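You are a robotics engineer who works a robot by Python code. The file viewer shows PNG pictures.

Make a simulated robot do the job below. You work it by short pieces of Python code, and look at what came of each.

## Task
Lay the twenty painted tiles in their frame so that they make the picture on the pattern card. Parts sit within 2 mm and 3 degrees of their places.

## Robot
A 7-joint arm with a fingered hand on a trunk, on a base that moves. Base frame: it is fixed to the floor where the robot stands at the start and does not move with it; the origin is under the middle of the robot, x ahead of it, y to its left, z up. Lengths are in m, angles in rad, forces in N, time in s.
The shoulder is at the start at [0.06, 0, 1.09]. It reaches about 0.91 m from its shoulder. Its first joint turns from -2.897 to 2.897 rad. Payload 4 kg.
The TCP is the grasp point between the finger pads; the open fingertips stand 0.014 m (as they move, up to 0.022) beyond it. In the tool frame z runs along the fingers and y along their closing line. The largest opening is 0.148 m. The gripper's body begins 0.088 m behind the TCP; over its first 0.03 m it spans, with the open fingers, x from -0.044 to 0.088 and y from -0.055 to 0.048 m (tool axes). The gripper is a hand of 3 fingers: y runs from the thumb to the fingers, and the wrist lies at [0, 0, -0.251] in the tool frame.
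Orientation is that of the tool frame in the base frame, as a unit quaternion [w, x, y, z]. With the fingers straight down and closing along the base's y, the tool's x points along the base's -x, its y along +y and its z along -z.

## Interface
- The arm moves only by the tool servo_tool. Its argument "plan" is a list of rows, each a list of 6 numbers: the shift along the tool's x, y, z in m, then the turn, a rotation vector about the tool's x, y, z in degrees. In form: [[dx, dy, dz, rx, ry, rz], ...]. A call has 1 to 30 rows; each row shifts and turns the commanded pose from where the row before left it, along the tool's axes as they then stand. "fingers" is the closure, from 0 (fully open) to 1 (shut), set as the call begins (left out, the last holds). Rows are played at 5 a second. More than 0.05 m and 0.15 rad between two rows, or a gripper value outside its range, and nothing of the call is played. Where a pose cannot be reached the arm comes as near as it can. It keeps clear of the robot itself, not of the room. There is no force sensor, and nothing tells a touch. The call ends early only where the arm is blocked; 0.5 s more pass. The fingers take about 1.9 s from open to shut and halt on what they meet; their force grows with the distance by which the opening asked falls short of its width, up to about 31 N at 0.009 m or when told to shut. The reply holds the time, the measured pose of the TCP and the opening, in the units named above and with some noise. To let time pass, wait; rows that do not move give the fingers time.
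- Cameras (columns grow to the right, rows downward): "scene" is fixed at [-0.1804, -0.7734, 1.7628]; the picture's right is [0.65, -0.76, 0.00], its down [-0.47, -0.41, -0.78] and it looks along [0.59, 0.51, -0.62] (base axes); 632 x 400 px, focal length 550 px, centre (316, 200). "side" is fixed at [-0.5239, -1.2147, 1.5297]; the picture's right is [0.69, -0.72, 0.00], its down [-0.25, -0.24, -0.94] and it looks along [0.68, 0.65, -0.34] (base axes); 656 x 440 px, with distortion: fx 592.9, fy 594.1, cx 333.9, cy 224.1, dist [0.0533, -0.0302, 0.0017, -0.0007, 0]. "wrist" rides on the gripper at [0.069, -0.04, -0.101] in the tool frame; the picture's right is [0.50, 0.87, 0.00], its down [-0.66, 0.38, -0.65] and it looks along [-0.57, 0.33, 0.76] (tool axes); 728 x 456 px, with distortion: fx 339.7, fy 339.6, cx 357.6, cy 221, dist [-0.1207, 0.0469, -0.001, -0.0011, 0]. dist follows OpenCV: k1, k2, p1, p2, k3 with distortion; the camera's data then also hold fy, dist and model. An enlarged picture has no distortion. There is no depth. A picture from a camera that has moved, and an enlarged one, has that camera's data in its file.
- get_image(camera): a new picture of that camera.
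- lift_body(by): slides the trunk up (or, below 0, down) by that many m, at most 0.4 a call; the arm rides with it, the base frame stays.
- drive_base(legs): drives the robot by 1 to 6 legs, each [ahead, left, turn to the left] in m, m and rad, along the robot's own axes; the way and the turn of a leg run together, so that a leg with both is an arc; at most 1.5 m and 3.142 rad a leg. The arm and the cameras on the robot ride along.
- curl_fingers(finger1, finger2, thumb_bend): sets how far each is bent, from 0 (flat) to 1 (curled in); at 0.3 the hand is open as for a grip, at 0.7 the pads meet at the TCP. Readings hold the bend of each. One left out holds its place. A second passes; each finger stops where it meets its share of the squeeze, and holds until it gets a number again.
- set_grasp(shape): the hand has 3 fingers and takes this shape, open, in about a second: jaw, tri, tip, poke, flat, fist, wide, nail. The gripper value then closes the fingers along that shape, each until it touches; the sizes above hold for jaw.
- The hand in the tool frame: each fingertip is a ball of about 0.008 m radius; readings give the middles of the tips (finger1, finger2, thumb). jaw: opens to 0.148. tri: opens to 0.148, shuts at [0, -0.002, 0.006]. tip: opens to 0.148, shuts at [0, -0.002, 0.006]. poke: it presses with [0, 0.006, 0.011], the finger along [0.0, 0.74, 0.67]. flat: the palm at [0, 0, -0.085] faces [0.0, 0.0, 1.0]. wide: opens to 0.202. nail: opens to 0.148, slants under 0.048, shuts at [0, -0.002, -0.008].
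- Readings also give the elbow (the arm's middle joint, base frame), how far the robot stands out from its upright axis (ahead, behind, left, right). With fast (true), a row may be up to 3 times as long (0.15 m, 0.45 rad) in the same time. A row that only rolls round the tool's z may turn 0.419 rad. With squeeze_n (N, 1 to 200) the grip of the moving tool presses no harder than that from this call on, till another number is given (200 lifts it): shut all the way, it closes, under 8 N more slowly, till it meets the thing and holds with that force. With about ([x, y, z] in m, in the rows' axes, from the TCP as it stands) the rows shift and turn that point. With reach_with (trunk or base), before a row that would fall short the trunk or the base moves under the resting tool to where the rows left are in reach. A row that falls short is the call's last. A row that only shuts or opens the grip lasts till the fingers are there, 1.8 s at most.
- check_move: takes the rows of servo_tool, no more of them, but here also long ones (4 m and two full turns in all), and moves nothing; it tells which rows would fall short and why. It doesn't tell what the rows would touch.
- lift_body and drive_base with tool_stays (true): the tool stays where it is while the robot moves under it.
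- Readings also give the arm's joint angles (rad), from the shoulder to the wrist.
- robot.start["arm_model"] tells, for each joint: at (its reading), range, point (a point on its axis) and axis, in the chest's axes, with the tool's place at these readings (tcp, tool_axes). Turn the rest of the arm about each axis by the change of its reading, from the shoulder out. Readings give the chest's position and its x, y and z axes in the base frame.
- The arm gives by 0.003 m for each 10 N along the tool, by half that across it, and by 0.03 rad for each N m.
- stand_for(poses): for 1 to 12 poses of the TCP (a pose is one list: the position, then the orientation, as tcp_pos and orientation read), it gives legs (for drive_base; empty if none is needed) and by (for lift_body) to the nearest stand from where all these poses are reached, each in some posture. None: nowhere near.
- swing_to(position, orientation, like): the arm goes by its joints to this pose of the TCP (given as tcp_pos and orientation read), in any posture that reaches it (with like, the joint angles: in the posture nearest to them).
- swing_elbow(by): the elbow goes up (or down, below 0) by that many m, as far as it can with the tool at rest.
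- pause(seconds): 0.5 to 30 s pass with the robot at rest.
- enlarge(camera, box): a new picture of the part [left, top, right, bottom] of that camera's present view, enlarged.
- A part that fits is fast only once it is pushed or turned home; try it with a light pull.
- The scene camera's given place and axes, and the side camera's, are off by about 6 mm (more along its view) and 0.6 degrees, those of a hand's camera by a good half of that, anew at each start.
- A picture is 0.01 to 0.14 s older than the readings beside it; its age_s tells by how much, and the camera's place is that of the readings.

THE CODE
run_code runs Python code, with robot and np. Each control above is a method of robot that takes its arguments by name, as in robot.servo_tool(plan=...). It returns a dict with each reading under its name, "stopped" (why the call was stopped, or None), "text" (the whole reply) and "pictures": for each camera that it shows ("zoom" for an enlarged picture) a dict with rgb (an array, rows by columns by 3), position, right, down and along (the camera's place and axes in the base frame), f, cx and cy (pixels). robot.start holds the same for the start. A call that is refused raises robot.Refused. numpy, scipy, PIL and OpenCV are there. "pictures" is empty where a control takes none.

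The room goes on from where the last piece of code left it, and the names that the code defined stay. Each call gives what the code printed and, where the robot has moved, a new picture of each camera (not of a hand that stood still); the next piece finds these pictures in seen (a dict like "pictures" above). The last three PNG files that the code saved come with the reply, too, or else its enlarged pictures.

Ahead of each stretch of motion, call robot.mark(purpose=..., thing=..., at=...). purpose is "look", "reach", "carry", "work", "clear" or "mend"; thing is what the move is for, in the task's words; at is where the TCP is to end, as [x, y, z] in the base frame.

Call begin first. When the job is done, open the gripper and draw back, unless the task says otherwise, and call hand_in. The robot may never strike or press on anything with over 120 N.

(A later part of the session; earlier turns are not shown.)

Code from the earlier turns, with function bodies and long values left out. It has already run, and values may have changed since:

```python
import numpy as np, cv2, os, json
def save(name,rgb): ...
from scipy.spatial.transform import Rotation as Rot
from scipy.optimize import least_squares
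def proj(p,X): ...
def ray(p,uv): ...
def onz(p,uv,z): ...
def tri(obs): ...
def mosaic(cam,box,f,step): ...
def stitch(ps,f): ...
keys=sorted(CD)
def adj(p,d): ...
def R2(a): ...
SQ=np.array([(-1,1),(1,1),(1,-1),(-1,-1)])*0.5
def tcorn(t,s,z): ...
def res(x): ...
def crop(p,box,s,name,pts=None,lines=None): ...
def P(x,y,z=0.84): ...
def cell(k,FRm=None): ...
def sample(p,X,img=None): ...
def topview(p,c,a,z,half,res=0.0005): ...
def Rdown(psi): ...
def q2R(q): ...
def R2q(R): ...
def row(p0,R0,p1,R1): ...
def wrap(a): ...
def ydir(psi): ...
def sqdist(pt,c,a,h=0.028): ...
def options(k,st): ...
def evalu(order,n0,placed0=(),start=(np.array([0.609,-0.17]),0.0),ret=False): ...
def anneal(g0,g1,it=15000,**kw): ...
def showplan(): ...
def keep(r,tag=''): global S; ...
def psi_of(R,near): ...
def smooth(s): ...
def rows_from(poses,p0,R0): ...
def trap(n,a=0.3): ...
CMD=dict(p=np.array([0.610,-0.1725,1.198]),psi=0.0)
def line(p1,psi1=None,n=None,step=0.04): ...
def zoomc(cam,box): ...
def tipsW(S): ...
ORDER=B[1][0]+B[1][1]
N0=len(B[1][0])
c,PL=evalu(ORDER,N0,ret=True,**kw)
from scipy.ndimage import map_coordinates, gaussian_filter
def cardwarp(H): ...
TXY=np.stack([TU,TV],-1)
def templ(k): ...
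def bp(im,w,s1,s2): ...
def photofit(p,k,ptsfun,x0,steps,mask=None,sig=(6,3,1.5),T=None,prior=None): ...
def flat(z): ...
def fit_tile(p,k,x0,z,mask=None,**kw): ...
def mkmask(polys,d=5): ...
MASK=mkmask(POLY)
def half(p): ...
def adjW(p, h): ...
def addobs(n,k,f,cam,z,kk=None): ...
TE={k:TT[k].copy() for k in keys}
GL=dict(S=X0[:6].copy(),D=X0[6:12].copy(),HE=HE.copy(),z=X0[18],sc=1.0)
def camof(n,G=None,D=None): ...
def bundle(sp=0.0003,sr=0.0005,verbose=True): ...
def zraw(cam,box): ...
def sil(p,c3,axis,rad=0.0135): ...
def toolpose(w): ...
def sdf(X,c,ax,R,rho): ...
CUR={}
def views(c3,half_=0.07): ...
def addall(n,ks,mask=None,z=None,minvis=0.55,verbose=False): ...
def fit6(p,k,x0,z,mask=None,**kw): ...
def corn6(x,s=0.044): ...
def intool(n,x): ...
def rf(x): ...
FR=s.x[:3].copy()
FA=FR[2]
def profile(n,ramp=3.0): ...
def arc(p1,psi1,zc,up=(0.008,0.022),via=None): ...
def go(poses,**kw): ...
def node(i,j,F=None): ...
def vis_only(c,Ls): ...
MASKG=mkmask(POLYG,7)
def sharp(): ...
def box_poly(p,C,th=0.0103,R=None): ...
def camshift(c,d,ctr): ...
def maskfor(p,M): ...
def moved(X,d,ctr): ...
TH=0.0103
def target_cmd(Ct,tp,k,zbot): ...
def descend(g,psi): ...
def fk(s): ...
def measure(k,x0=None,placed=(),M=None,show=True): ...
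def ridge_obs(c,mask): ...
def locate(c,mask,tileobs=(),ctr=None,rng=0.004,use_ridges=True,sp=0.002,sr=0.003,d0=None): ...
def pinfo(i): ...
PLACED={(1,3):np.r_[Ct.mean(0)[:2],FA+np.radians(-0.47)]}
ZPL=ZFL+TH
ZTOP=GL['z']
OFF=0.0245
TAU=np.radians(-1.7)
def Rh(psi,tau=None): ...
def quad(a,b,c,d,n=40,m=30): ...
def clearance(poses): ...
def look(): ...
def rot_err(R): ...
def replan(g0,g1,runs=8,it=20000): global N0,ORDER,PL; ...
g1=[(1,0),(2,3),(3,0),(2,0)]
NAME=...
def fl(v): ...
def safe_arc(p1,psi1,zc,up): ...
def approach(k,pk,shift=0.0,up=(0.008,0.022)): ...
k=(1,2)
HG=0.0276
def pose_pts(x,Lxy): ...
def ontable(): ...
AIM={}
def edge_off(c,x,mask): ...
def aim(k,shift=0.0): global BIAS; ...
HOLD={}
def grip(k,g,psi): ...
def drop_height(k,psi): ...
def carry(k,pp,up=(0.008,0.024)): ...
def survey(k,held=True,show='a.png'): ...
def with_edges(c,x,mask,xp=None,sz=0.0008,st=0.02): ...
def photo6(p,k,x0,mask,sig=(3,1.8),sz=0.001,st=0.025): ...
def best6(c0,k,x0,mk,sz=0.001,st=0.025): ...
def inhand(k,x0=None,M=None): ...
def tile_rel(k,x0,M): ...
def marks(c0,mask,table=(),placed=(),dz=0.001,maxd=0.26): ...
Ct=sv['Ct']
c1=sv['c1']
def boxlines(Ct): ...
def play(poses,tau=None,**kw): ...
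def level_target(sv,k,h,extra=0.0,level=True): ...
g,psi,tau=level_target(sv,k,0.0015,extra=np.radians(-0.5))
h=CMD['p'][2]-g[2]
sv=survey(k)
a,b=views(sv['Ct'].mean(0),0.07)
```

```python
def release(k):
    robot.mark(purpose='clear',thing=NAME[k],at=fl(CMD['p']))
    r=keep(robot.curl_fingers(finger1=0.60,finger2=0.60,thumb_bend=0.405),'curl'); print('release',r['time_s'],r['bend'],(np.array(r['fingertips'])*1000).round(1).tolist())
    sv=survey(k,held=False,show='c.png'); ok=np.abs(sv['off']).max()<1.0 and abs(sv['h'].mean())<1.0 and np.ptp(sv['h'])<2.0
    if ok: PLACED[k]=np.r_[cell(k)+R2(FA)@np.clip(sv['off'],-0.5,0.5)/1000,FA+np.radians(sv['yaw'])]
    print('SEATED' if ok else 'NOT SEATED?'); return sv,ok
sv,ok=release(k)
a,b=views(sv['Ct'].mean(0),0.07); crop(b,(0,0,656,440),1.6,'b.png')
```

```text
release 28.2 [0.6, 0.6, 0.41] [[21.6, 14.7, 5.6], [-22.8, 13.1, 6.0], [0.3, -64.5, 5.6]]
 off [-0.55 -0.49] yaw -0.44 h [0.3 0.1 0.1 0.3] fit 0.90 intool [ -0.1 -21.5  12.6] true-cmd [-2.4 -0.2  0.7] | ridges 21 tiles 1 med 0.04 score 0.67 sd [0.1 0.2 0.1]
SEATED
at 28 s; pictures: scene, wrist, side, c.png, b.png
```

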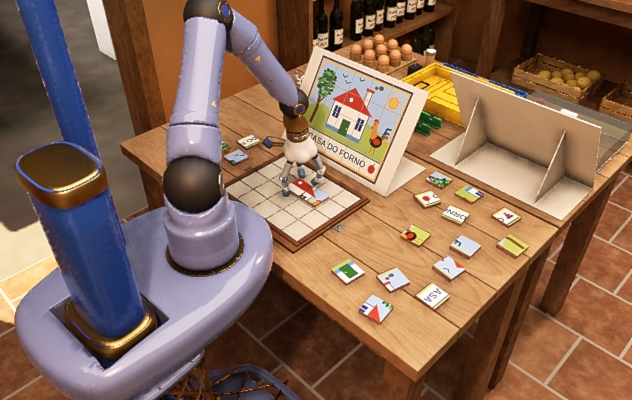

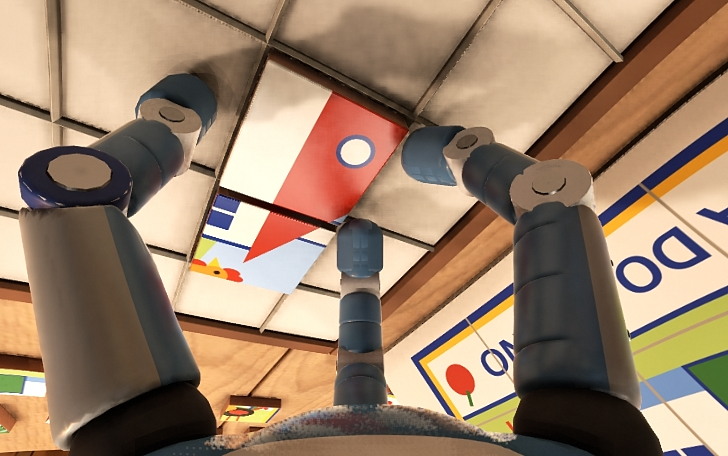

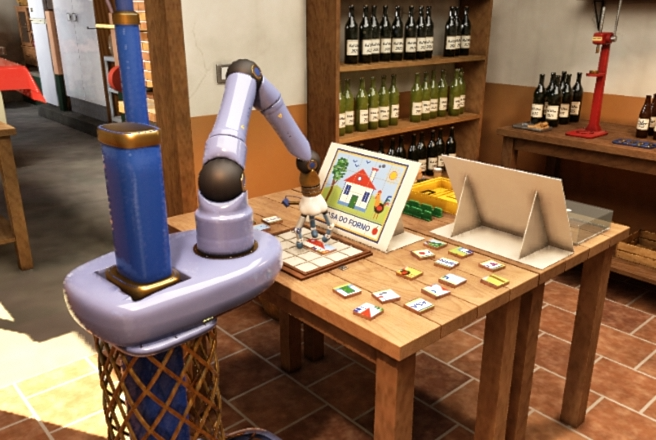

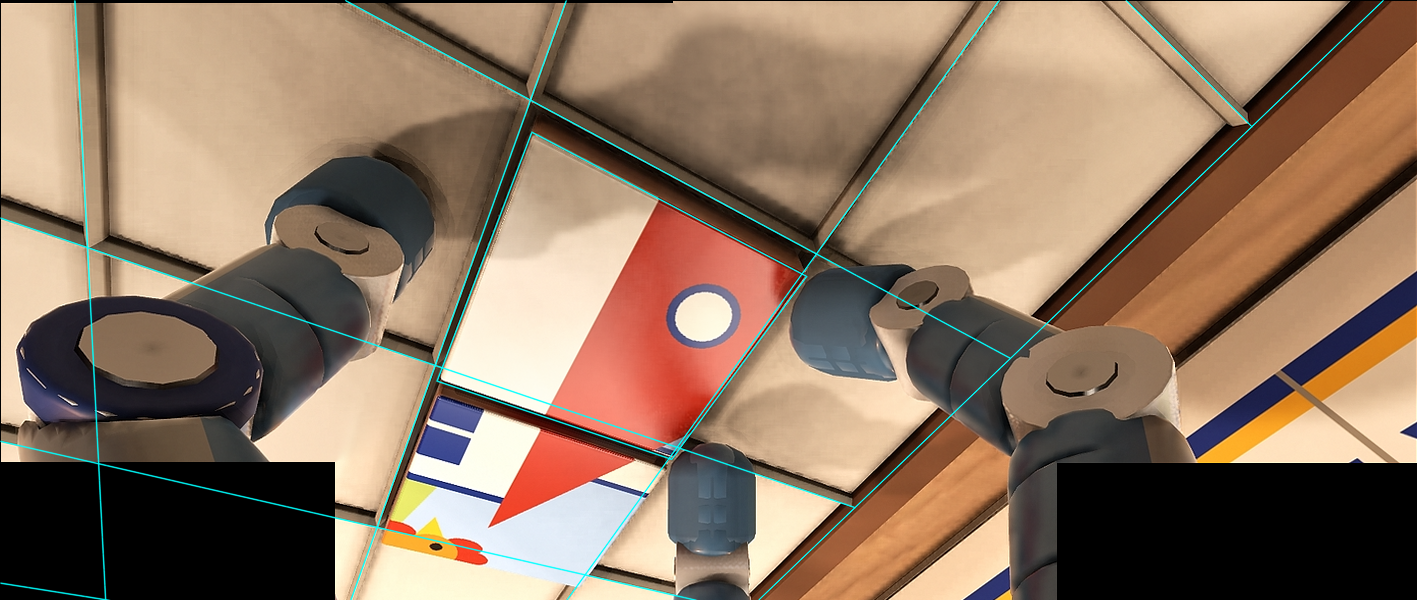

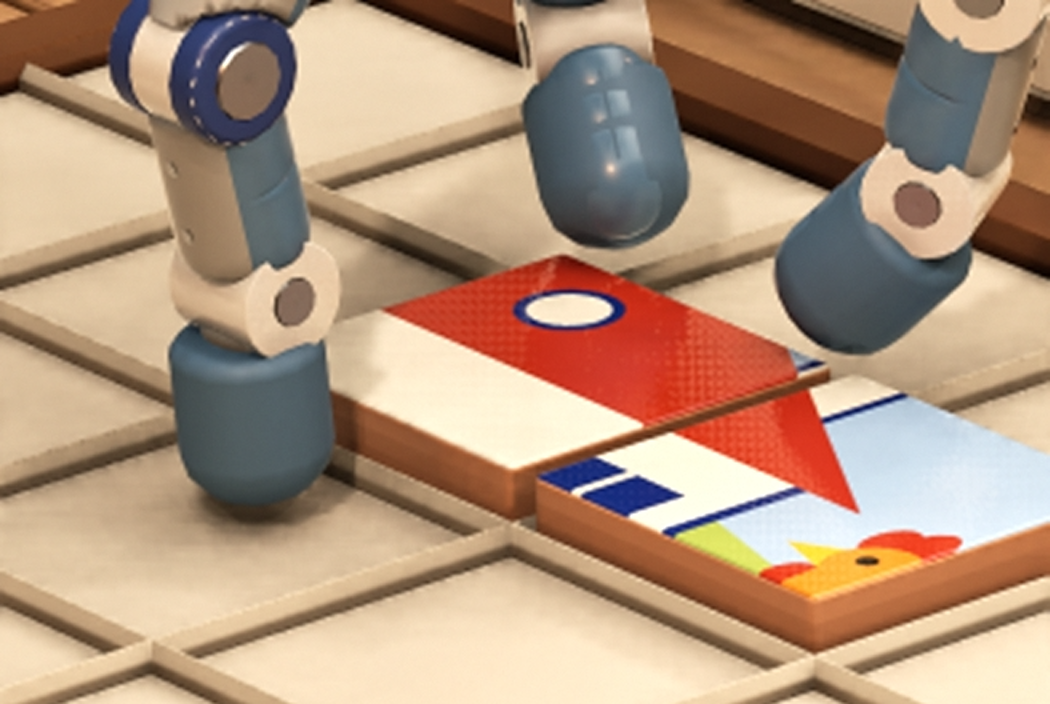

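```python
GRIPH=0.0088; TAU=np.radians(-1.2); BIAS=np.array([-0.0021,-0.0005,0.0002])
g0=[kk for kk in keys if kk not in g1 and kk not in PLACED]
replan(g0,g1,runs=6)
```

```text
34.38 [[(3, 3), (1, 1), (3, 2), (2, 2), (0, 2), (3, 4), (1, 4), (2, 4)], [(1, 0), (0, 4), (3, 0), (0, 0), (0, 1), (2, 0), (2, 3), (0, 3), (3, 1), (2, 1)]]
34.38 [[(3, 3), (1, 1), (3, 2), (2, 2), (0, 2), (3, 4), (1, 4), (2, 4)], [(1, 0), (0, 4), (3, 0), (0, 0), (0, 1), (2, 0), (2, 3), (0, 3), (3, 1), (2, 1)]]
34.43 [[(3, 3), (1, 1), (3, 2), (2, 2), (0, 2), (3, 4), (1, 4), (2, 4)], [(1, 0), (0, 4), (3, 0), (0, 0), (0, 1), (0, 3), (2, 3), (2, 0), (3, 1), (2, 1)]]
34.46 [[(3, 3), (1, 4), (3, 4), (2, 4), (1, 1), (3, 2), (2, 2)], [(0, 2), (1, 0), (0, 4), (3, 0), (0, 0), (0, 1), (0, 3), (2, 3), (2, 0), (3, 1), (2, 1)]]
0 st 0 (3, 3) -267 -94 1.1  {}
1 st 0 (1, 1) -176 -94 0  {}
2 st 0 (3, 2) -188 -94 0.3  {}
3 st 0 (2, 2) -101 -4 0  {}
4 st 0 (0, 2) -10 -184 0  {}
5 st 0 (3, 4) -204 -94 0.6  {}
6 st 0 (1, 4) -182 -94 0.5  {}
7 st 0 (2, 4) -90 -184 0  {}
8 st 1 (1, 0) -184 -94 0.1  {}
9 st 1 (0, 4) -84 -4 0  {}
10 st 1 (3, 0) -11 85 1.0  {}
11 st 1 (0, 0) 88 -4 0.1  {}
12 st 1 (0, 1) -7 -94 0 drop {}
13 st 1 (2, 0) -98 -184 0.5  {}
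14 st 1 (2, 3) -187 -94 0.6 drop {}
15 st 1 (0, 3) -109 -184 0.1 drop {}
16 st 1 (3, 1) -186 -94 0  {}
17 st 1 (2, 1) -101 85 0 drop {}
at 28 s; pictures: none, as the robot has not moved
```

```python
def rot_err(R): return np.degrees(Rot.from_matrix(R@Rh(CMD['psi'],CMD['tau']).T).as_rotvec()).round(2)
THUMB=0.455
def grip(k,g,psi):
    h=CMD['p'][2]-g[2]; play([(g+[0,0,h*s],psi) for s in (0.6,0.17,0)])
    r=keep(robot.curl_fingers(finger1=0.63,finger2=0.63,thumb_bend=THUMB),'curl')
    HOLD.update(k=k,c=np.array([0.0007,-0.0222,GRIPH-0.0007]),rel=round((AIM['x'][2]-psi)/(np.pi/2))*np.pi/2)
    f,C,c0,mk=inhand(k); tips=np.array(r['fingertips']); HOLD['c']=C.mean(0); HOLD['x']=f['x']
    print('grip: tips',(tips*1000).round(1).tolist(),'fit %.2f'%f['fit'],'tile in tool',(C.mean(0)*1000).round(1),sides(C),'tilt',np.degrees(f['x'][4:]).round(1))
    AIM['im2']=crop(c0,(250,0,1050,560),1,'b.png',lines=[corn6(f['x'],0.056)[[0,1,2,3,0]]])
    assert f['fit']>0.7 and tips[:2,1].mean()-tips[2,1]>0.0645
def sides(C):
    o=np.argsort(C[:,1]); return 'z thumb side %.1f finger side %.1f'%(C[o[:2],2].mean()*1000,C[o[2:],2].mean()*1000)
def pick(k,pk,shift=0.0):
    approach(k,pk,shift); g,psi=aim(k,shift); grip(k,g,psi)
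k,o=ORDER[0],PL[0]; pick(k,o['pk'])
```

```text
t 33.8 rows 26 q [0.096, 1.456, -1.1, 0.756, 1.127, 1.356, 2.325] trunk 0.01 card clearance 0.039
aim: fit 0.99 own z 1.0 all z -0.2 n 5 step [ -0.5   0.1 -22.1] turn 0.27 true-cmd [-1.8  0.2  0.1] rot err [-0.05 -0.15 -0.21]
   edges 28 0.05 edge-photo [ 0.3 -0.9 -0.   1.3 -0.1 -0.3]
grip: tips [[19.4, 13.5, 6.8], [-18.3, 12.9, 6.3], [-1.1, -54.7, 6.2]] fit 0.99 tile in tool [  2.9 -21.4   6.7] z thumb side 5.8 finger side 7.7 tilt [ 0.5 -0.9]
at 36 s; pictures: scene, wrist, side, a.png, b.png
```

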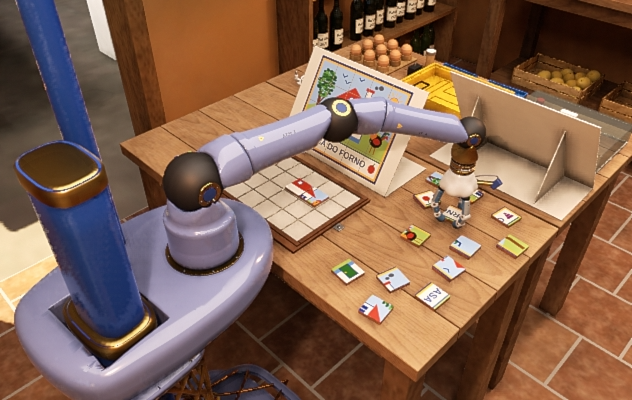

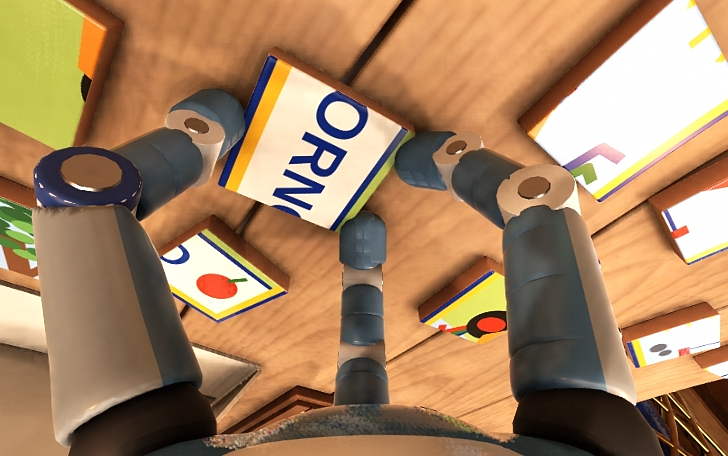

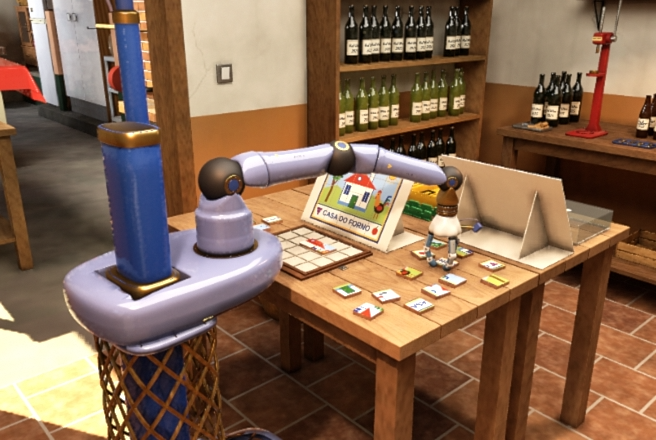

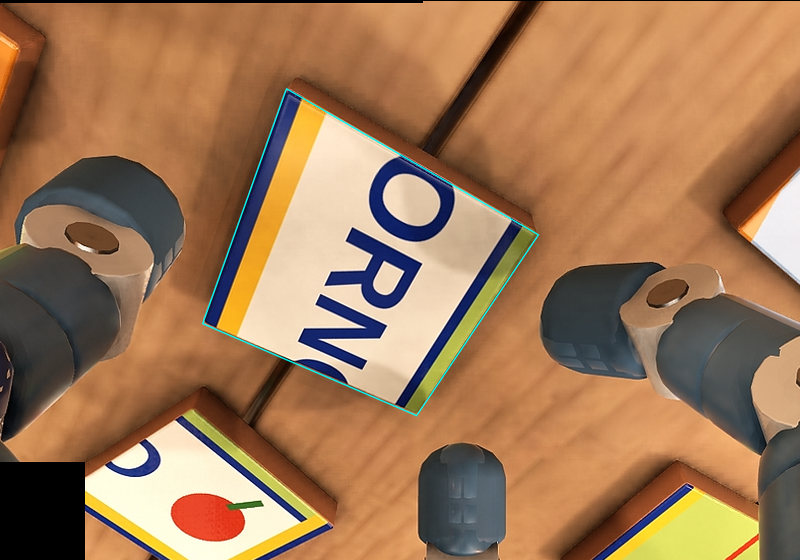

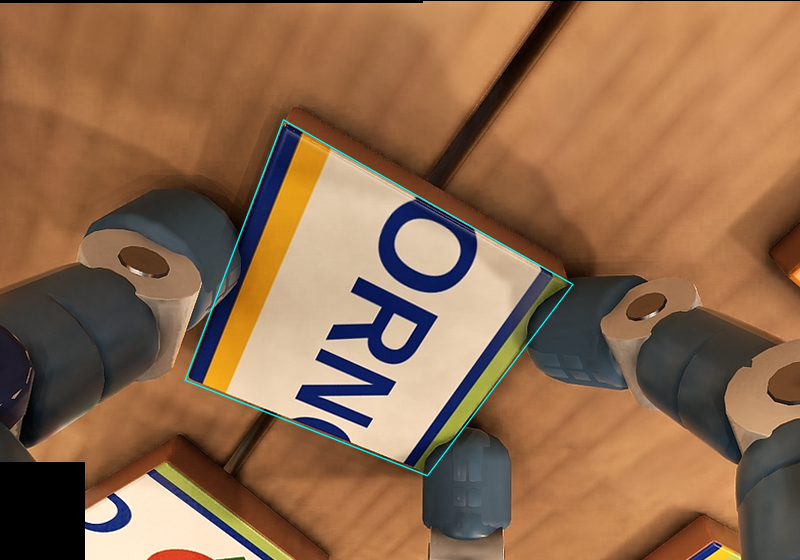

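```python
print(S['elbow'],S['tcp_pos'])
f,C,c0,mk=inhand(k); print(edge_off(c0,f['x_photo'],mk),edge_off(c0,f['x'],mk))
x=f['x_photo']; g2=np.arange(-0.031,0.031,0.00008); U,V=np.meshgrid(-g2,-g2,indexing='ij'); X=pose_pts(x,np.c_[U.ravel(),V.ravel()]).reshape(len(g2),len(g2),3)
im=sample(c0,X).copy()
for hh,col in ((0.0275,(0,255,0)),(0.028,(0,255,255))):
    a_=int(round((0.031-hh)/0.00008)); b_=len(g2)-a_
    for t in range(a_,b_,40): 
        im[a_,t:t+10]=col; im[b_,t:t+10]=col; im[t:t+10,a_]=col; im[t:t+10,b_]=col
save('a.png',cv2.resize(im,None,fx=1.6,fy=1.6,interpolation=cv2.INTER_NEAREST))
```

```text
[0.618, -0.1314, 1.1588] [0.8652, -0.3274, 0.8376]
   edges 28 0.05 edge-photo [ 0.3 -0.9 -0.1  1.3 -0.1 -0.2]
[(27.65, -0.44), (28.3, 0.34), (28.05, -0.07), (27.35, -0.85)] [(27.4, -0.44), (27.85, 0.34), (27.7, -0.07), (27.15, -0.85)]
at 36 s; pictures: a.png
```

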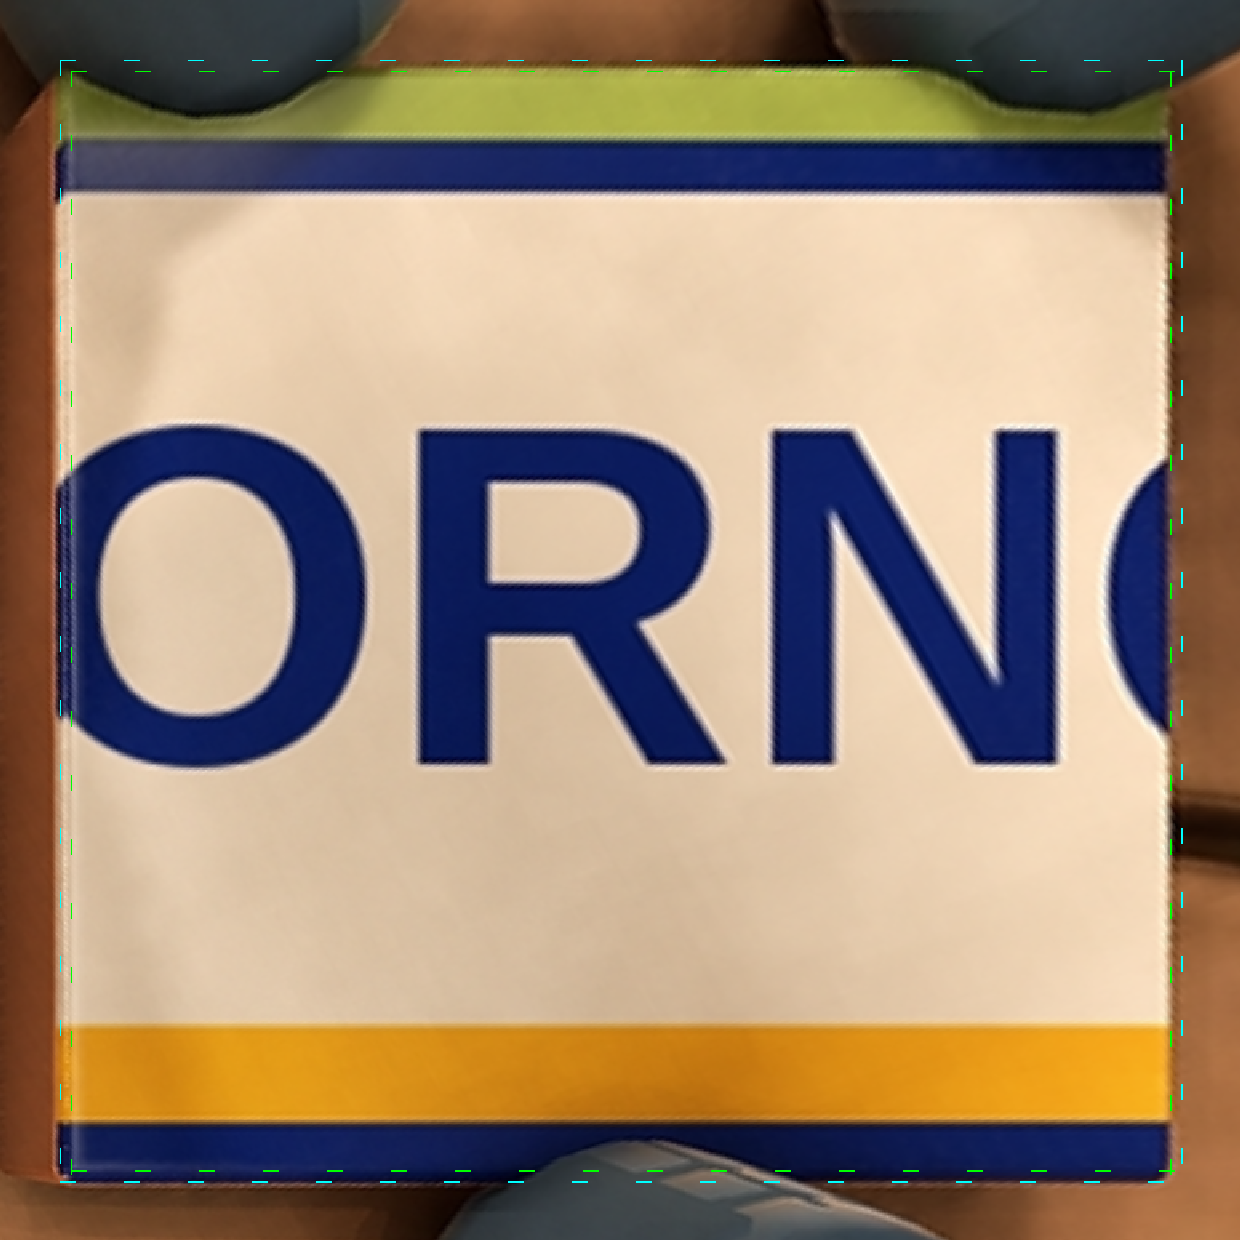

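```python
SC={(3,3):1+0.7*0.0012/0.132}; HG=0.0276
def best6(c0,k,x0,mk,sz=0.001,st=0.025):
    s=SC.get(k,1.0); cp=c0['position']; x0=np.array(x0,float); x0[[0,1,3]]=cp+(x0[[0,1,3]]-cp)/s
    f=photo6(c0,k,x0,mk,sz=sz,st=st); x,ne,me=with_edges(c0,f['x'].copy(),mk,xp=x0,sz=sz*1.5,st=st*1.5); f['x_photo']=f['x']; f['raw']=x.copy()
    x[[0,1,3]]=cp+(x[[0,1,3]]-cp)*s; f['x']=x; f['ne']=ne; f['me']=me; return f
def inhand(k,x0=None,M=None):
    n=look(); pic=sharp(); c0=adjW(pic,GL['HE']); mk=maskfor(c0,MASKG if M is None else M); p,R=CUR['p'],CUR['R']
    ce=p+R@(HOLD['c'] if x0 is None else x0); f=best6(c0,k,np.r_[ce[:2],psi_of(R,CMD['psi'])+HOLD['rel'],ce[2],0,0],mk)
    C=(corn6(f['x'],0.056)-p)@R; return f,C,c0,mk
def aim(k,shift=0.0):
    SC.pop(k,None)
    f,c0,mk=tile_rel(k,np.r_[TE[k],ZTOP+0.0005,0,0],MASK*MASKG); x0=f['x']; p,R=CUR['p'],CUR['R']
    assert f['fit']>0.75,f['fit']
    ms=marks(c0,mk,table=[kk for kk in ontable() if kk!=k],placed=list(PLACED),maxd=0.3,dz=0.0005)
    own=(tcorn(TE[k],0.044,ZTOP),proj(c0,corn6(x0)),0.0004)
    c1,info=locate(c0,mk,[m[:3] for m in ms]+[own],ctr=p,use_ridges=False,sp=0.002); d6=info['d']
    SC[k]=1+0.7*(x0[3]-ZTOP+d6[2])/0.132
    x=x0[:3].copy(); x[:2]=onz(c1,proj(c0,x0[[0,1,3]]),ZTOP)[0,:2]; x[2]+=d6[5]
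    tp=moved(p,d6,p); Rt=Rot.from_rotvec(d6[3:]).as_matrix()@R
    psi_seen=psi_of(Rt,CMD['psi']); da=(x[2]-psi_seen+np.pi/4)%(np.pi/2)-np.pi/4; psi=psi_seen+da; y=ydir(psi)
    want=np.r_[x[:2]+(OFF+shift)*y-0.0005*np.array([-y[1],y[0]]),ZTOP+GRIPH]; d=want-tp
    print('aim: fit %.2f'%f['fit'],'own z %.1f'%((x0[3]-ZTOP)*1000),'all z %.1f'%(-d6[2]*1000),'n',len(ms),'step',(d*1000).round(1),'turn %.2f'%np.degrees(da),'true-cmd',((tp-CMD['p'])*1000).round(1),'rot err',rot_err(Rt))
    AIM['im']=crop(c1,(250,0,1050,560),1,'a.png',lines=[tcorn(x,0.056,ZTOP)[[0,1,2,3,0]]]); AIM['x']=x
    assert np.linalg.norm(d[:2])<0.007 and abs(da)<0.06 and abs(d[2]+0.031-GRIPH)<0.004
    return CMD['p']+d,CMD['psi']+da
HOLD['c']=HOLD['c']+[-0.0005,0.0001,0.0007]
carry(k,o['pp']); sv=survey(k); print(sides(sv['C']),np.array(S['fingertips'])*1000,S['elbow'])
```

```text
t 41.5 rows 25 q [-0.693, 0.576, -0.525, 2.396, 0.922, 0.337, -0.581] trunk 0.01 card clearance 0.040
 off [ 0.02 -0.21] yaw -0.06 h [15.5 14.7 15.7 16.5] fit 0.97 intool [  2.4 -21.4   8.3] true-cmd [-2.1 -0.7 -1.7] | ridges 27 tiles 1 med 0.01 score 0.70 sd [0.1 0.1 0.3]
z thumb side 7.2 finger side 9.5 [[ 19.6  11.6   7.1]
 [-19.1  12.3   7. ]
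 [ -1.1 -54.7   6.2]] [0.4599, 0.0529, 1.4095]
at 41 s; pictures: scene, wrist, side, a.png
```

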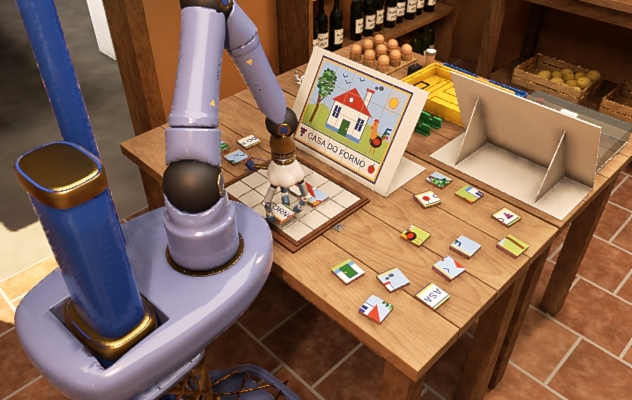

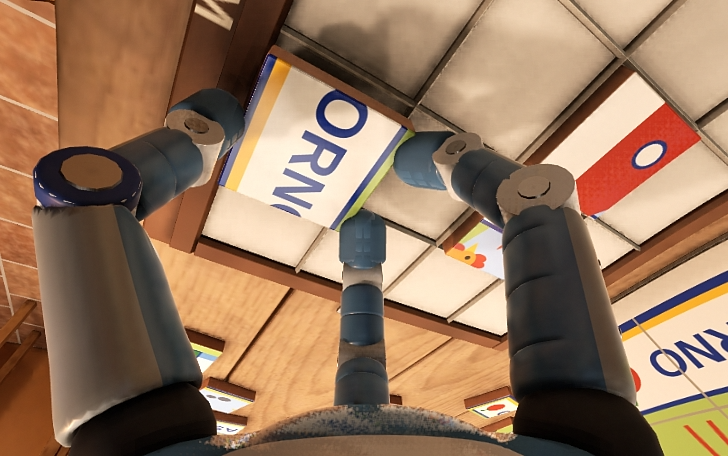

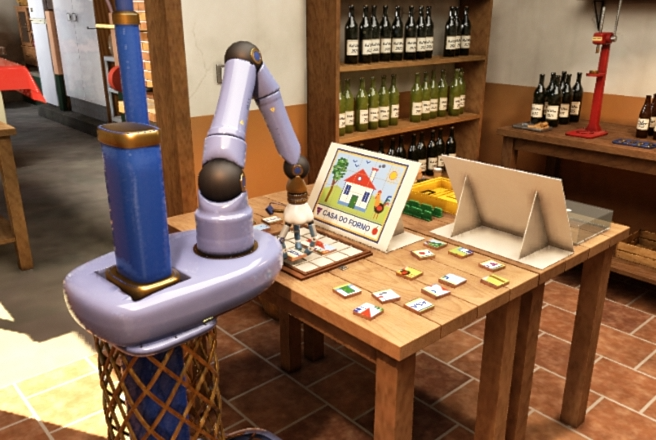

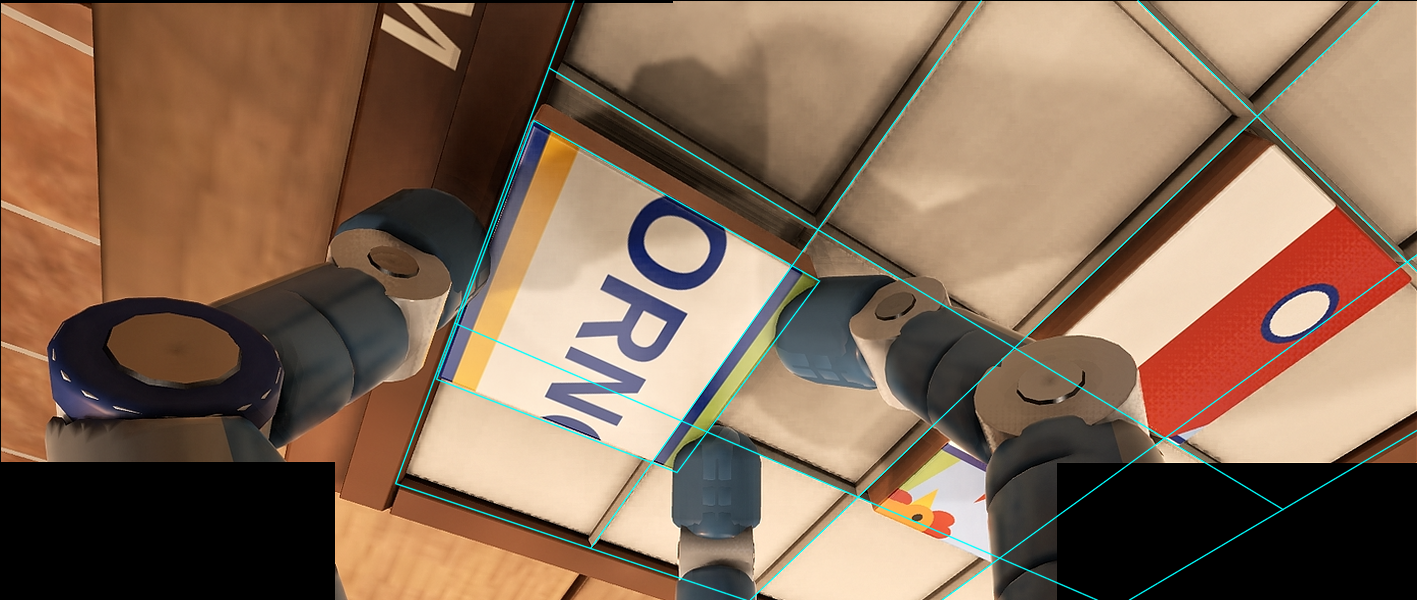

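```python
def release_height(k,sv):
    C=sv['C']; o=np.argsort(C[:,1]); tips=np.array(S['fingertips']); y=ydir(CMD['psi']-FA); d=(-int(round(y[0])),-int(round(y[1]))); h=0.0008; kinds=[]
    for s,zt_,zb in ((1,C[o[2:],2].mean(),tips[:2,2].mean()+0.0026),(-1,C[o[:2],2].mean(),tips[2,2]+0.0011)):
        nb=(k[0]+s*d[0],k[1]+s*d[1]); kind='tile' if nb in PLACED else 'ridge' if 0<=nb[0]<4 and 0<=nb[1]<5 else 'rim'; kinds.append(kind)
        h=max(h,{'tile':0.0189,'rim':0.0133,'ridge':0.0107}[kind]+0.0004-(TH+zt_-zb))
    print(' beside',kinds,'release at %.1f mm'%(h*1000)); return h
def bottom_off(sv,k):
    Ct=sv['Ct']; nrm=np.cross(Ct[3]-Ct[0],Ct[1]-Ct[0]); nrm/=np.linalg.norm(nrm)*np.sign(nrm[2]); B_=Ct-nrm*TH
    return np.abs((B_[:,:2]-tcorn(np.r_[cell(k),FA],0.056,0)[:,:2])@R2(FA)).max()*1000
def lower(k,sv):
    h=release_height(k,sv); Ct=sv['Ct']; y=ydir(CMD['psi']); sl=np.polyfit((Ct[:,:2]@y),Ct[:,2],1)[0]
    g,psi,tau=level_target(sv,k,h,level=abs(sl)>0.017)
    H=CMD['p'][2]-g[2]; play([(g+[0,0,H*s],psi) for s in ((0.8,0.42,0.1,0) if H>0.011 else (0.7,0.2,0))],tau=tau)
    sv=survey(k,show='b.png'); print(' worst corner %.1f mm'%bottom_off(sv,k)); return sv,h
sv,h=lower(k,sv)
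if bottom_off(sv,k)<1.5: sv,ok=release(k)
```

```text
beside ['ridge', 'rim'] release at 3.5 mm
 off [0.82 0.63] yaw 0.10 h [3.6 3.2 4.2 4.6] fit 0.96 intool [  2.3 -21.3   8.5] true-cmd [-1.3 -0.2 -1.2] | ridges 21 tiles 1 med 0.09 score 0.74 sd [0.2 0.2 0.3]
 worst corner 0.8 mm
release 43.7 [0.6, 0.6, 0.41] [[22.2, 12.9, 6.2], [-21.8, 13.2, 6.3], [0.9, -66.6, 5.8]]
 off [ 0.25 -0.97] yaw 0.19 h [-1.2 -1.1 -0.4 -0.5] fit 0.97 intool [  0.6 -22.1  13. ] true-cmd [-1.3 -0.1 -1.3] | ridges 21 tiles 1 med 0.07 score 0.75 sd [0.2 0.2 0.3]
SEATED
at 44 s; pictures: scene, wrist, side, b.png, c.png
```

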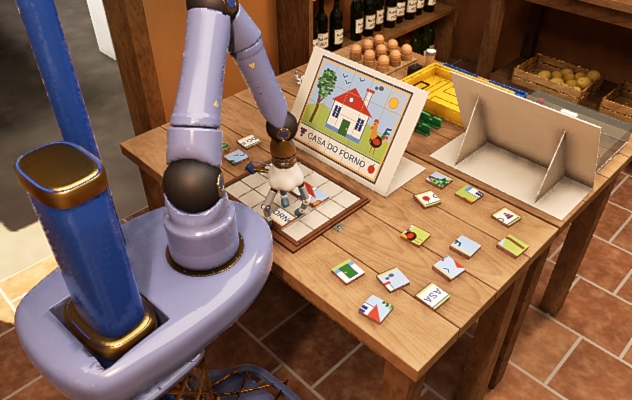

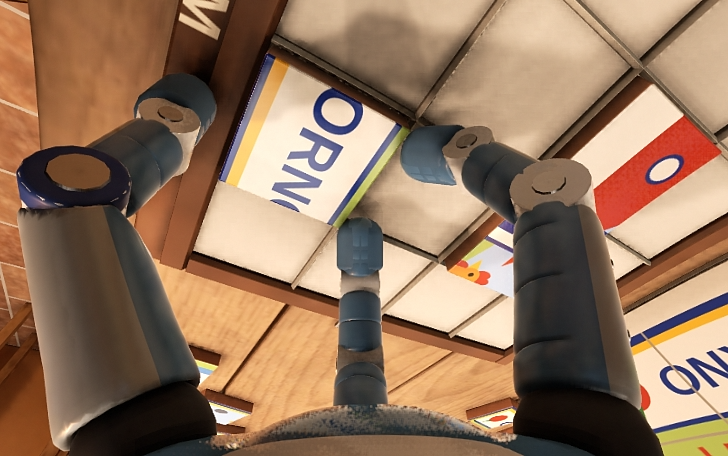

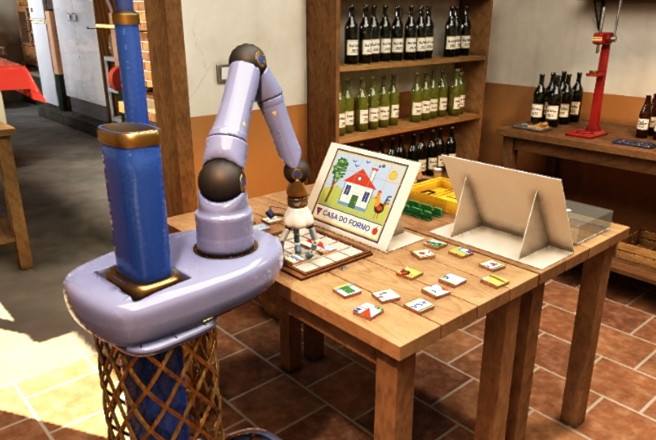

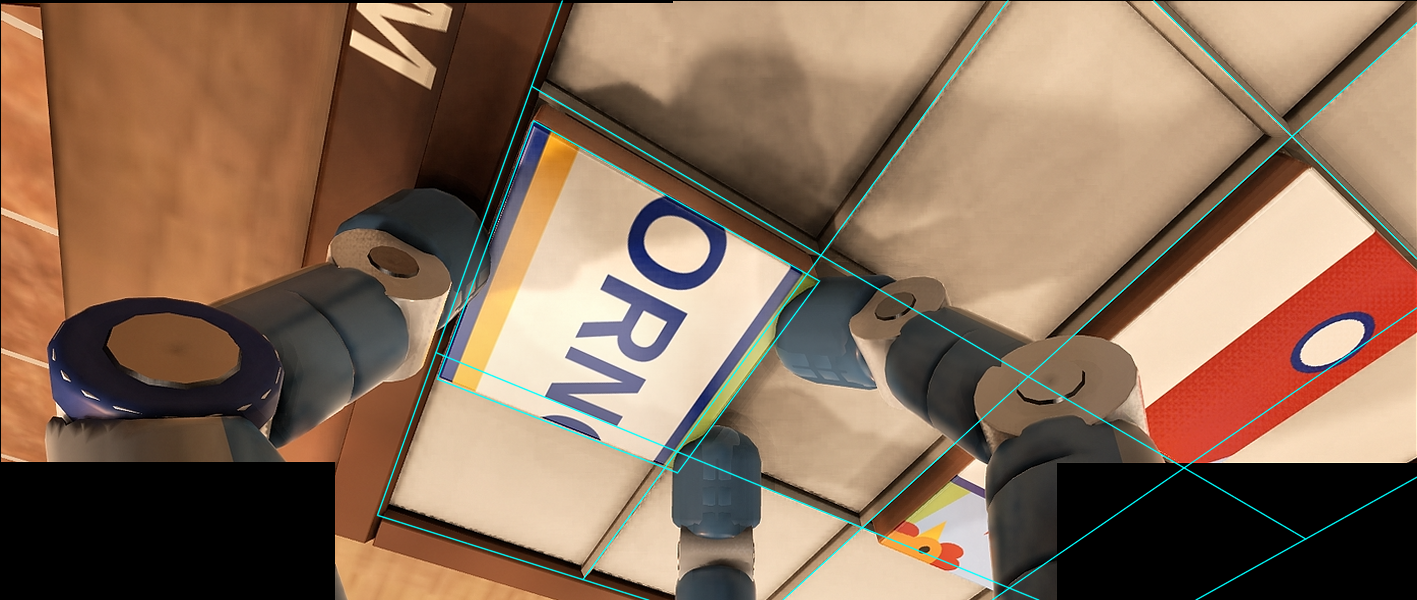

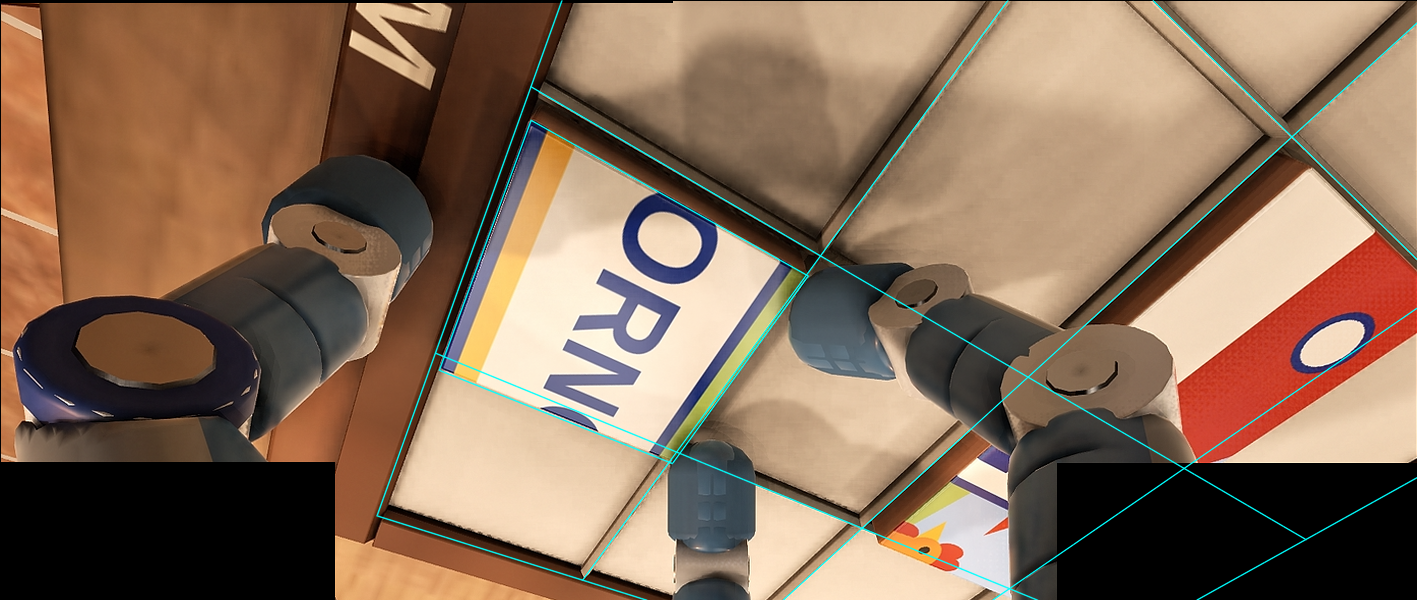

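```python
PLACED[3,3]=np.r_[cell((3,3))+R2(FA)@[0.0002,-0.0005],FA+0.003]; SC.clear(); GRIPH=0.0083
BIAS=np.array([-0.0019,-0.0003,-0.0004])
def aim(k,shift=0.0):
    f,c0,mk=tile_rel(k,np.r_[TE[k],ZTOP+0.0005,0,0],MASK*MASKG); x0=f['x']; p,R=CUR['p'],CUR['R']
    assert f['fit']>0.75,f['fit']
    ms=marks(c0,mk,table=[kk for kk in ontable() if kk!=k],placed=list(PLACED),maxd=0.3,dz=0.0005)
    own=(tcorn(TE[k],0.044,ZTOP),proj(c0,corn6(x0)),0.0004)
    c1,info=locate(c0,mk,[m[:3] for m in ms]+[own],ctr=p,use_ridges=False,sp=0.002); d6=info['d']
    zs=0.6*(x0[3]-ZTOP)-0.4*d6[2]; xy=onz(c0,proj(c0,x0[[0,1,3]]),ZTOP+zs)[0,:2]
    psi_seen=psi_of(R,CMD['psi']); da=(x0[2]-psi_seen+np.pi/4)%(np.pi/2)-np.pi/4; psi=psi_seen+da; y=ydir(psi)
    d=np.r_[xy+(OFF+shift)*y-0.0003*np.array([-y[1],y[0]]),ZTOP+zs+GRIPH]-p
    print('aim: fit %.2f'%f['fit'],'own z %.1f'%((x0[3]-ZTOP)*1000),'all z %.1f'%(-d6[2]*1000),'n',len(ms),'step',(d*1000).round(1),'turn %.2f'%np.degrees(da),'true-cmd',((moved(p,d6,p)-CMD['p'])*1000).round(1),'rot err',rot_err(R))
    AIM['im']=crop(c0,(250,0,1050,560),1,'a.png',lines=[corn6(x0,0.056)[[0,1,2,3,0]]]); AIM['x']=x0
    assert np.linalg.norm(d[:2])<0.007 and abs(da)<0.06 and abs(d[2]+0.031-GRIPH)<0.004
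    return CMD['p']+d,CMD['psi']+da
def good(sv): return sv['fit']>0.72 and sv['info'].get('sd',np.ones(6))[:2].max()<0.0006 and np.linalg.norm(sv['tp']-CMD['p']-BIAS)<0.003
def summary(*ims):
    for f_ in ('a.png','b.png','c.png'):
        if os.path.exists(f_): os.remove(f_)
    ims=[cv2.resize(i,(int(i.shape[1]*330/i.shape[0]),330),interpolation=cv2.INTER_AREA) for i in ims]; save('a.png',np.hstack(ims))
def put(k,pp,tol=1.4):
    global sv
    carry(k,pp); sv=survey(k); print(' ',sides(sv['C'])); im1=sv['im']; assert good(sv) and np.abs(sv['off']).max()<4
    sv,h=lower(k,sv)
    if not(good(sv) and bottom_off(sv,k)<tol): print('HOLDING, not released'); return False
    sv,ok=release(k); summary(im1,sv['im']); return ok
def nxt():
    i=[i for i,kk in enumerate(ORDER) if kk not in PLACED][0]; print('next',ORDER[i],NAME[ORDER[i]],'stand',int(i>=N0),np.degrees([PL[i]['pk'],PL[i]['pp']])); return ORDER[i],PL[i]
k,o=nxt(); pick(k,o['pk']); put(k,o['pp'])
```

```text
next (1, 1) left roof tile stand 0 [-176.3867  -94.1254]
t 47.3 rows 15 q [0.246, 0.855, -0.876, 2.157, 1.136, 0.686, -0.431] trunk 0.01 card clearance 0.208
aim: fit 0.83 own z 1.9 all z 1.4 n 0 step [  2.5  -2.2 -22.2] turn 0.35 true-cmd [-4.4  1.9 -0.6] rot err [ 0.24 -0.11  0.  ]
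grip: tips [[19.2, 13.4, 7.4], [-18.2, 12.7, 7.3], [-0.6, -55.0, 5.8]] fit 0.76 tile in tool [ -0.3 -21.5   7.2] z thumb side 6.4 finger side 8.0 tilt [ 0.6 -0.4]
t 53.0 rows 16 q [-0.878, 0.867, -0.644, 1.812, 0.761, 0.705, -0.113] trunk 0.01 card clearance 0.108
 off [-0.24 -0.6 ] yaw -0.18 h [18.8 17.2 16.9 18.5] fit 0.96 intool [ -0.3 -21.7   7.2] true-cmd [-2.  -0.9 -1. ] | ridges 22 tiles 2 med 0.03 score 0.65 sd [0.2 0.1 0.3]
  z thumb side 5.8 finger side 8.7
 beside ['ridge', 'ridge'] release at 1.9 mm
 off [ 0.24 -0.1 ] yaw -0.33 h [2.1 3.4 2.6 1.3] fit 0.96 intool [ -0.6 -22.    7.2] true-cmd [-1.5 -0.8 -0.6] | ridges 17 tiles 2 med 0.01 score 0.80 sd [0.1 0.2 0.2]
 worst corner 0.6 mm
release 55.2 [0.6, 0.6, 0.41] [[21.8, 14.2, 6.2], [-22.9, 13.8, 6.0], [0.1, -64.4, 6.2]]
 off [-0.72  0.  ] yaw -0.06 h [0.1 0.3 0.2 0. ] fit 0.96 intool [ -0.5 -23.5   9. ] true-cmd [-1.1 -0.8 -0.8] | ridges 17 tiles 2 med 0.02 score 0.79 sd [0.1 0.2 0.2]
SEATED
at 55 s; pictures: scene, wrist, side, a.png
```

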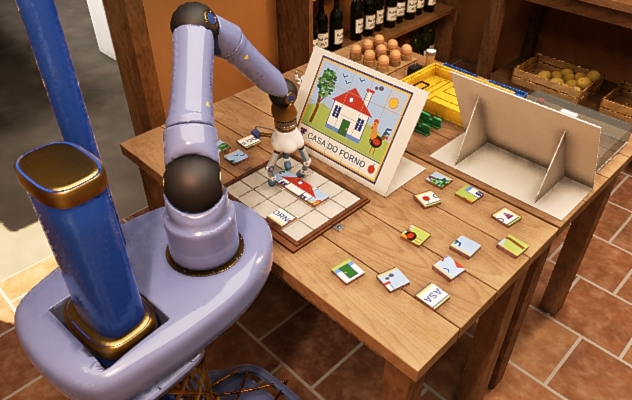

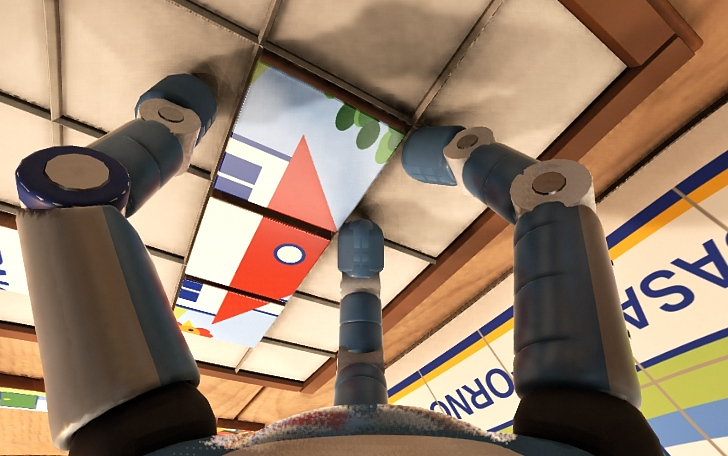

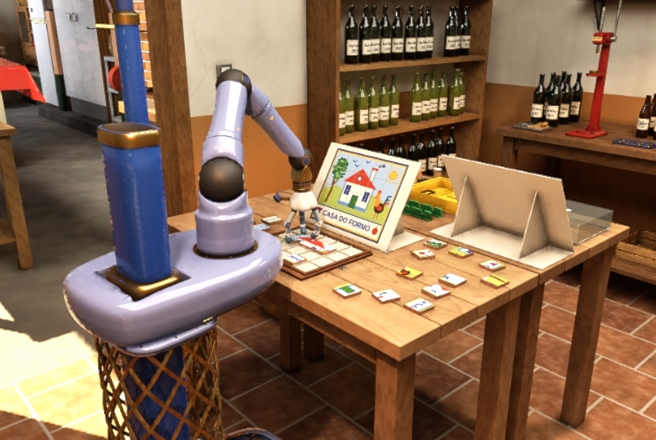

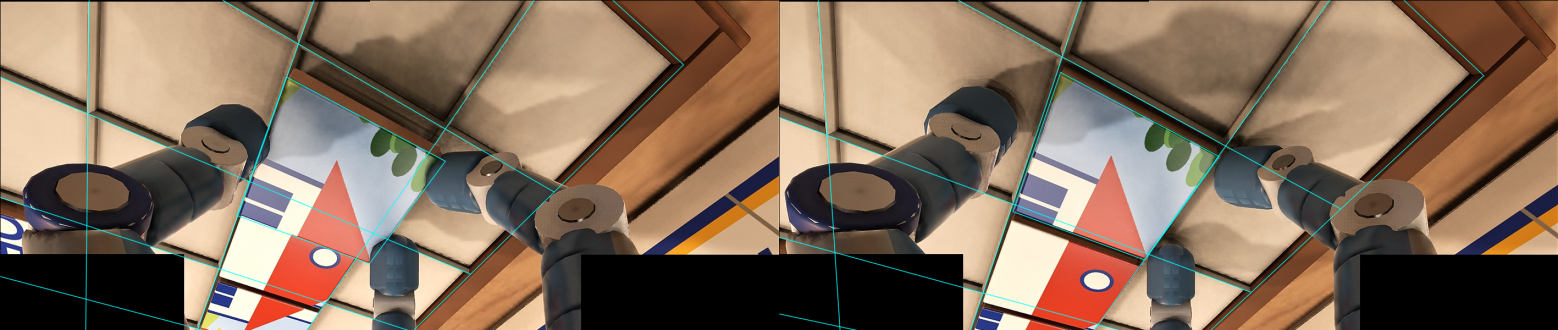

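```python
LEAD=0.0006
def lower(k,sv,lead=None):
    h=release_height(k,sv); Ct=sv['Ct']; y=ydir(CMD['psi']); sl=np.polyfit((Ct[:,:2]@y),Ct[:,2],1)[0]
    lead=(LEAD if h>0.003 else 0.0002) if lead is None else lead
    g,psi,tau=level_target(sv,k,h,level=abs(sl)>0.035); g[:2]+=lead*y; HOLD['lead']=lead*y
    H=CMD['p'][2]-g[2]; play([(g+[0,0,H*s],psi) for s in ((0.8,0.42,0.1,0) if H>0.011 else (0.7,0.2,0))],tau=tau)
    sv=survey(k,show='b.png'); print(' worst corner %.1f mm'%bottom_off(sv,k)); return sv,h
def bottom_off(sv,k):
    Ct=sv['Ct']; nrm=np.cross(Ct[3]-Ct[0],Ct[1]-Ct[0]); nrm/=np.linalg.norm(nrm)*np.sign(nrm[2]); B_=Ct-nrm*TH
    return np.abs((B_[:,:2]-HOLD.get('lead',0)-tcorn(np.r_[cell(k),FA],0.056,0)[:,:2])@R2(FA)).max()*1000
k,o=nxt(); pick(k,o['pk']); put(k,o['pp'])
```

```text
next (3, 2) DO F tile stand 0 [-188.4428  -94.1254]
t 58.7 rows 16 q [-1.035, 1.349, -0.941, 0.925, 0.962, 1.248, 2.011] trunk 0.01 card clearance 0.063
aim: fit 0.96 own z 1.9 all z 0.9 n 3 step [ -1.5  -1.9 -21.7] turn 0.35 true-cmd [-0.4  1.6 -0.8] rot err [-0.29 -0.05 -0.29]
grip: tips [[18.8, 12.0, 6.8], [-19.5, 11.5, 7.2], [0.2, -54.3, 4.5]] fit 0.96 tile in tool [  0.9 -21.6   8. ] z thumb side 6.3 finger side 9.7 tilt [2.4 0.3]
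t 64.6 rows 16 q [-0.916, 0.62, -0.586, 2.316, 0.888, 0.41, -0.351] trunk 0.01 card clearance 0.058
 off [1.15 0.04] yaw -0.84 h [19.2 12.8 12.9 19.3] fit 0.96 intool [  0.6 -21.5  10.9] true-cmd [-0.9 -0.1  0.1] | ridges 23 tiles 3 med 0.02 score 0.67 sd [0.1 0.1 0.2]
  z thumb side 7.1 finger side 14.8
 beside ['ridge', 'rim'] release at 3.8 mm
 off [ 0.17 -0.61] yaw 0.20 h [3.2 2.7 2.9 3.4] fit 0.96 intool [  0.4 -21.3  11.5] true-cmd [-1.6 -0.5 -0.2] | ridges 18 tiles 3 med 0.09 score 0.69 sd [0.1 0.2 0.2]
 worst corner 0.7 mm
release 67.1 [0.6, 0.6, 0.42] [[22.1, 12.5, 6.9], [-23.6, 12.4, 6.6], [-0.3, -66.2, 6.5]]
 off [ 0.4  -0.42] yaw 0.45 h [-0.4 -0.6  0.2  0.3] fit 0.97 intool [  0.5 -21.6  14.6] true-cmd [-1.6 -0.3 -0.2] | ridges 18 tiles 3 med 0.01 score 0.70 sd [0.1 0.2 0.2]
SEATED
at 67 s; pictures: scene, wrist, side, a.png
```

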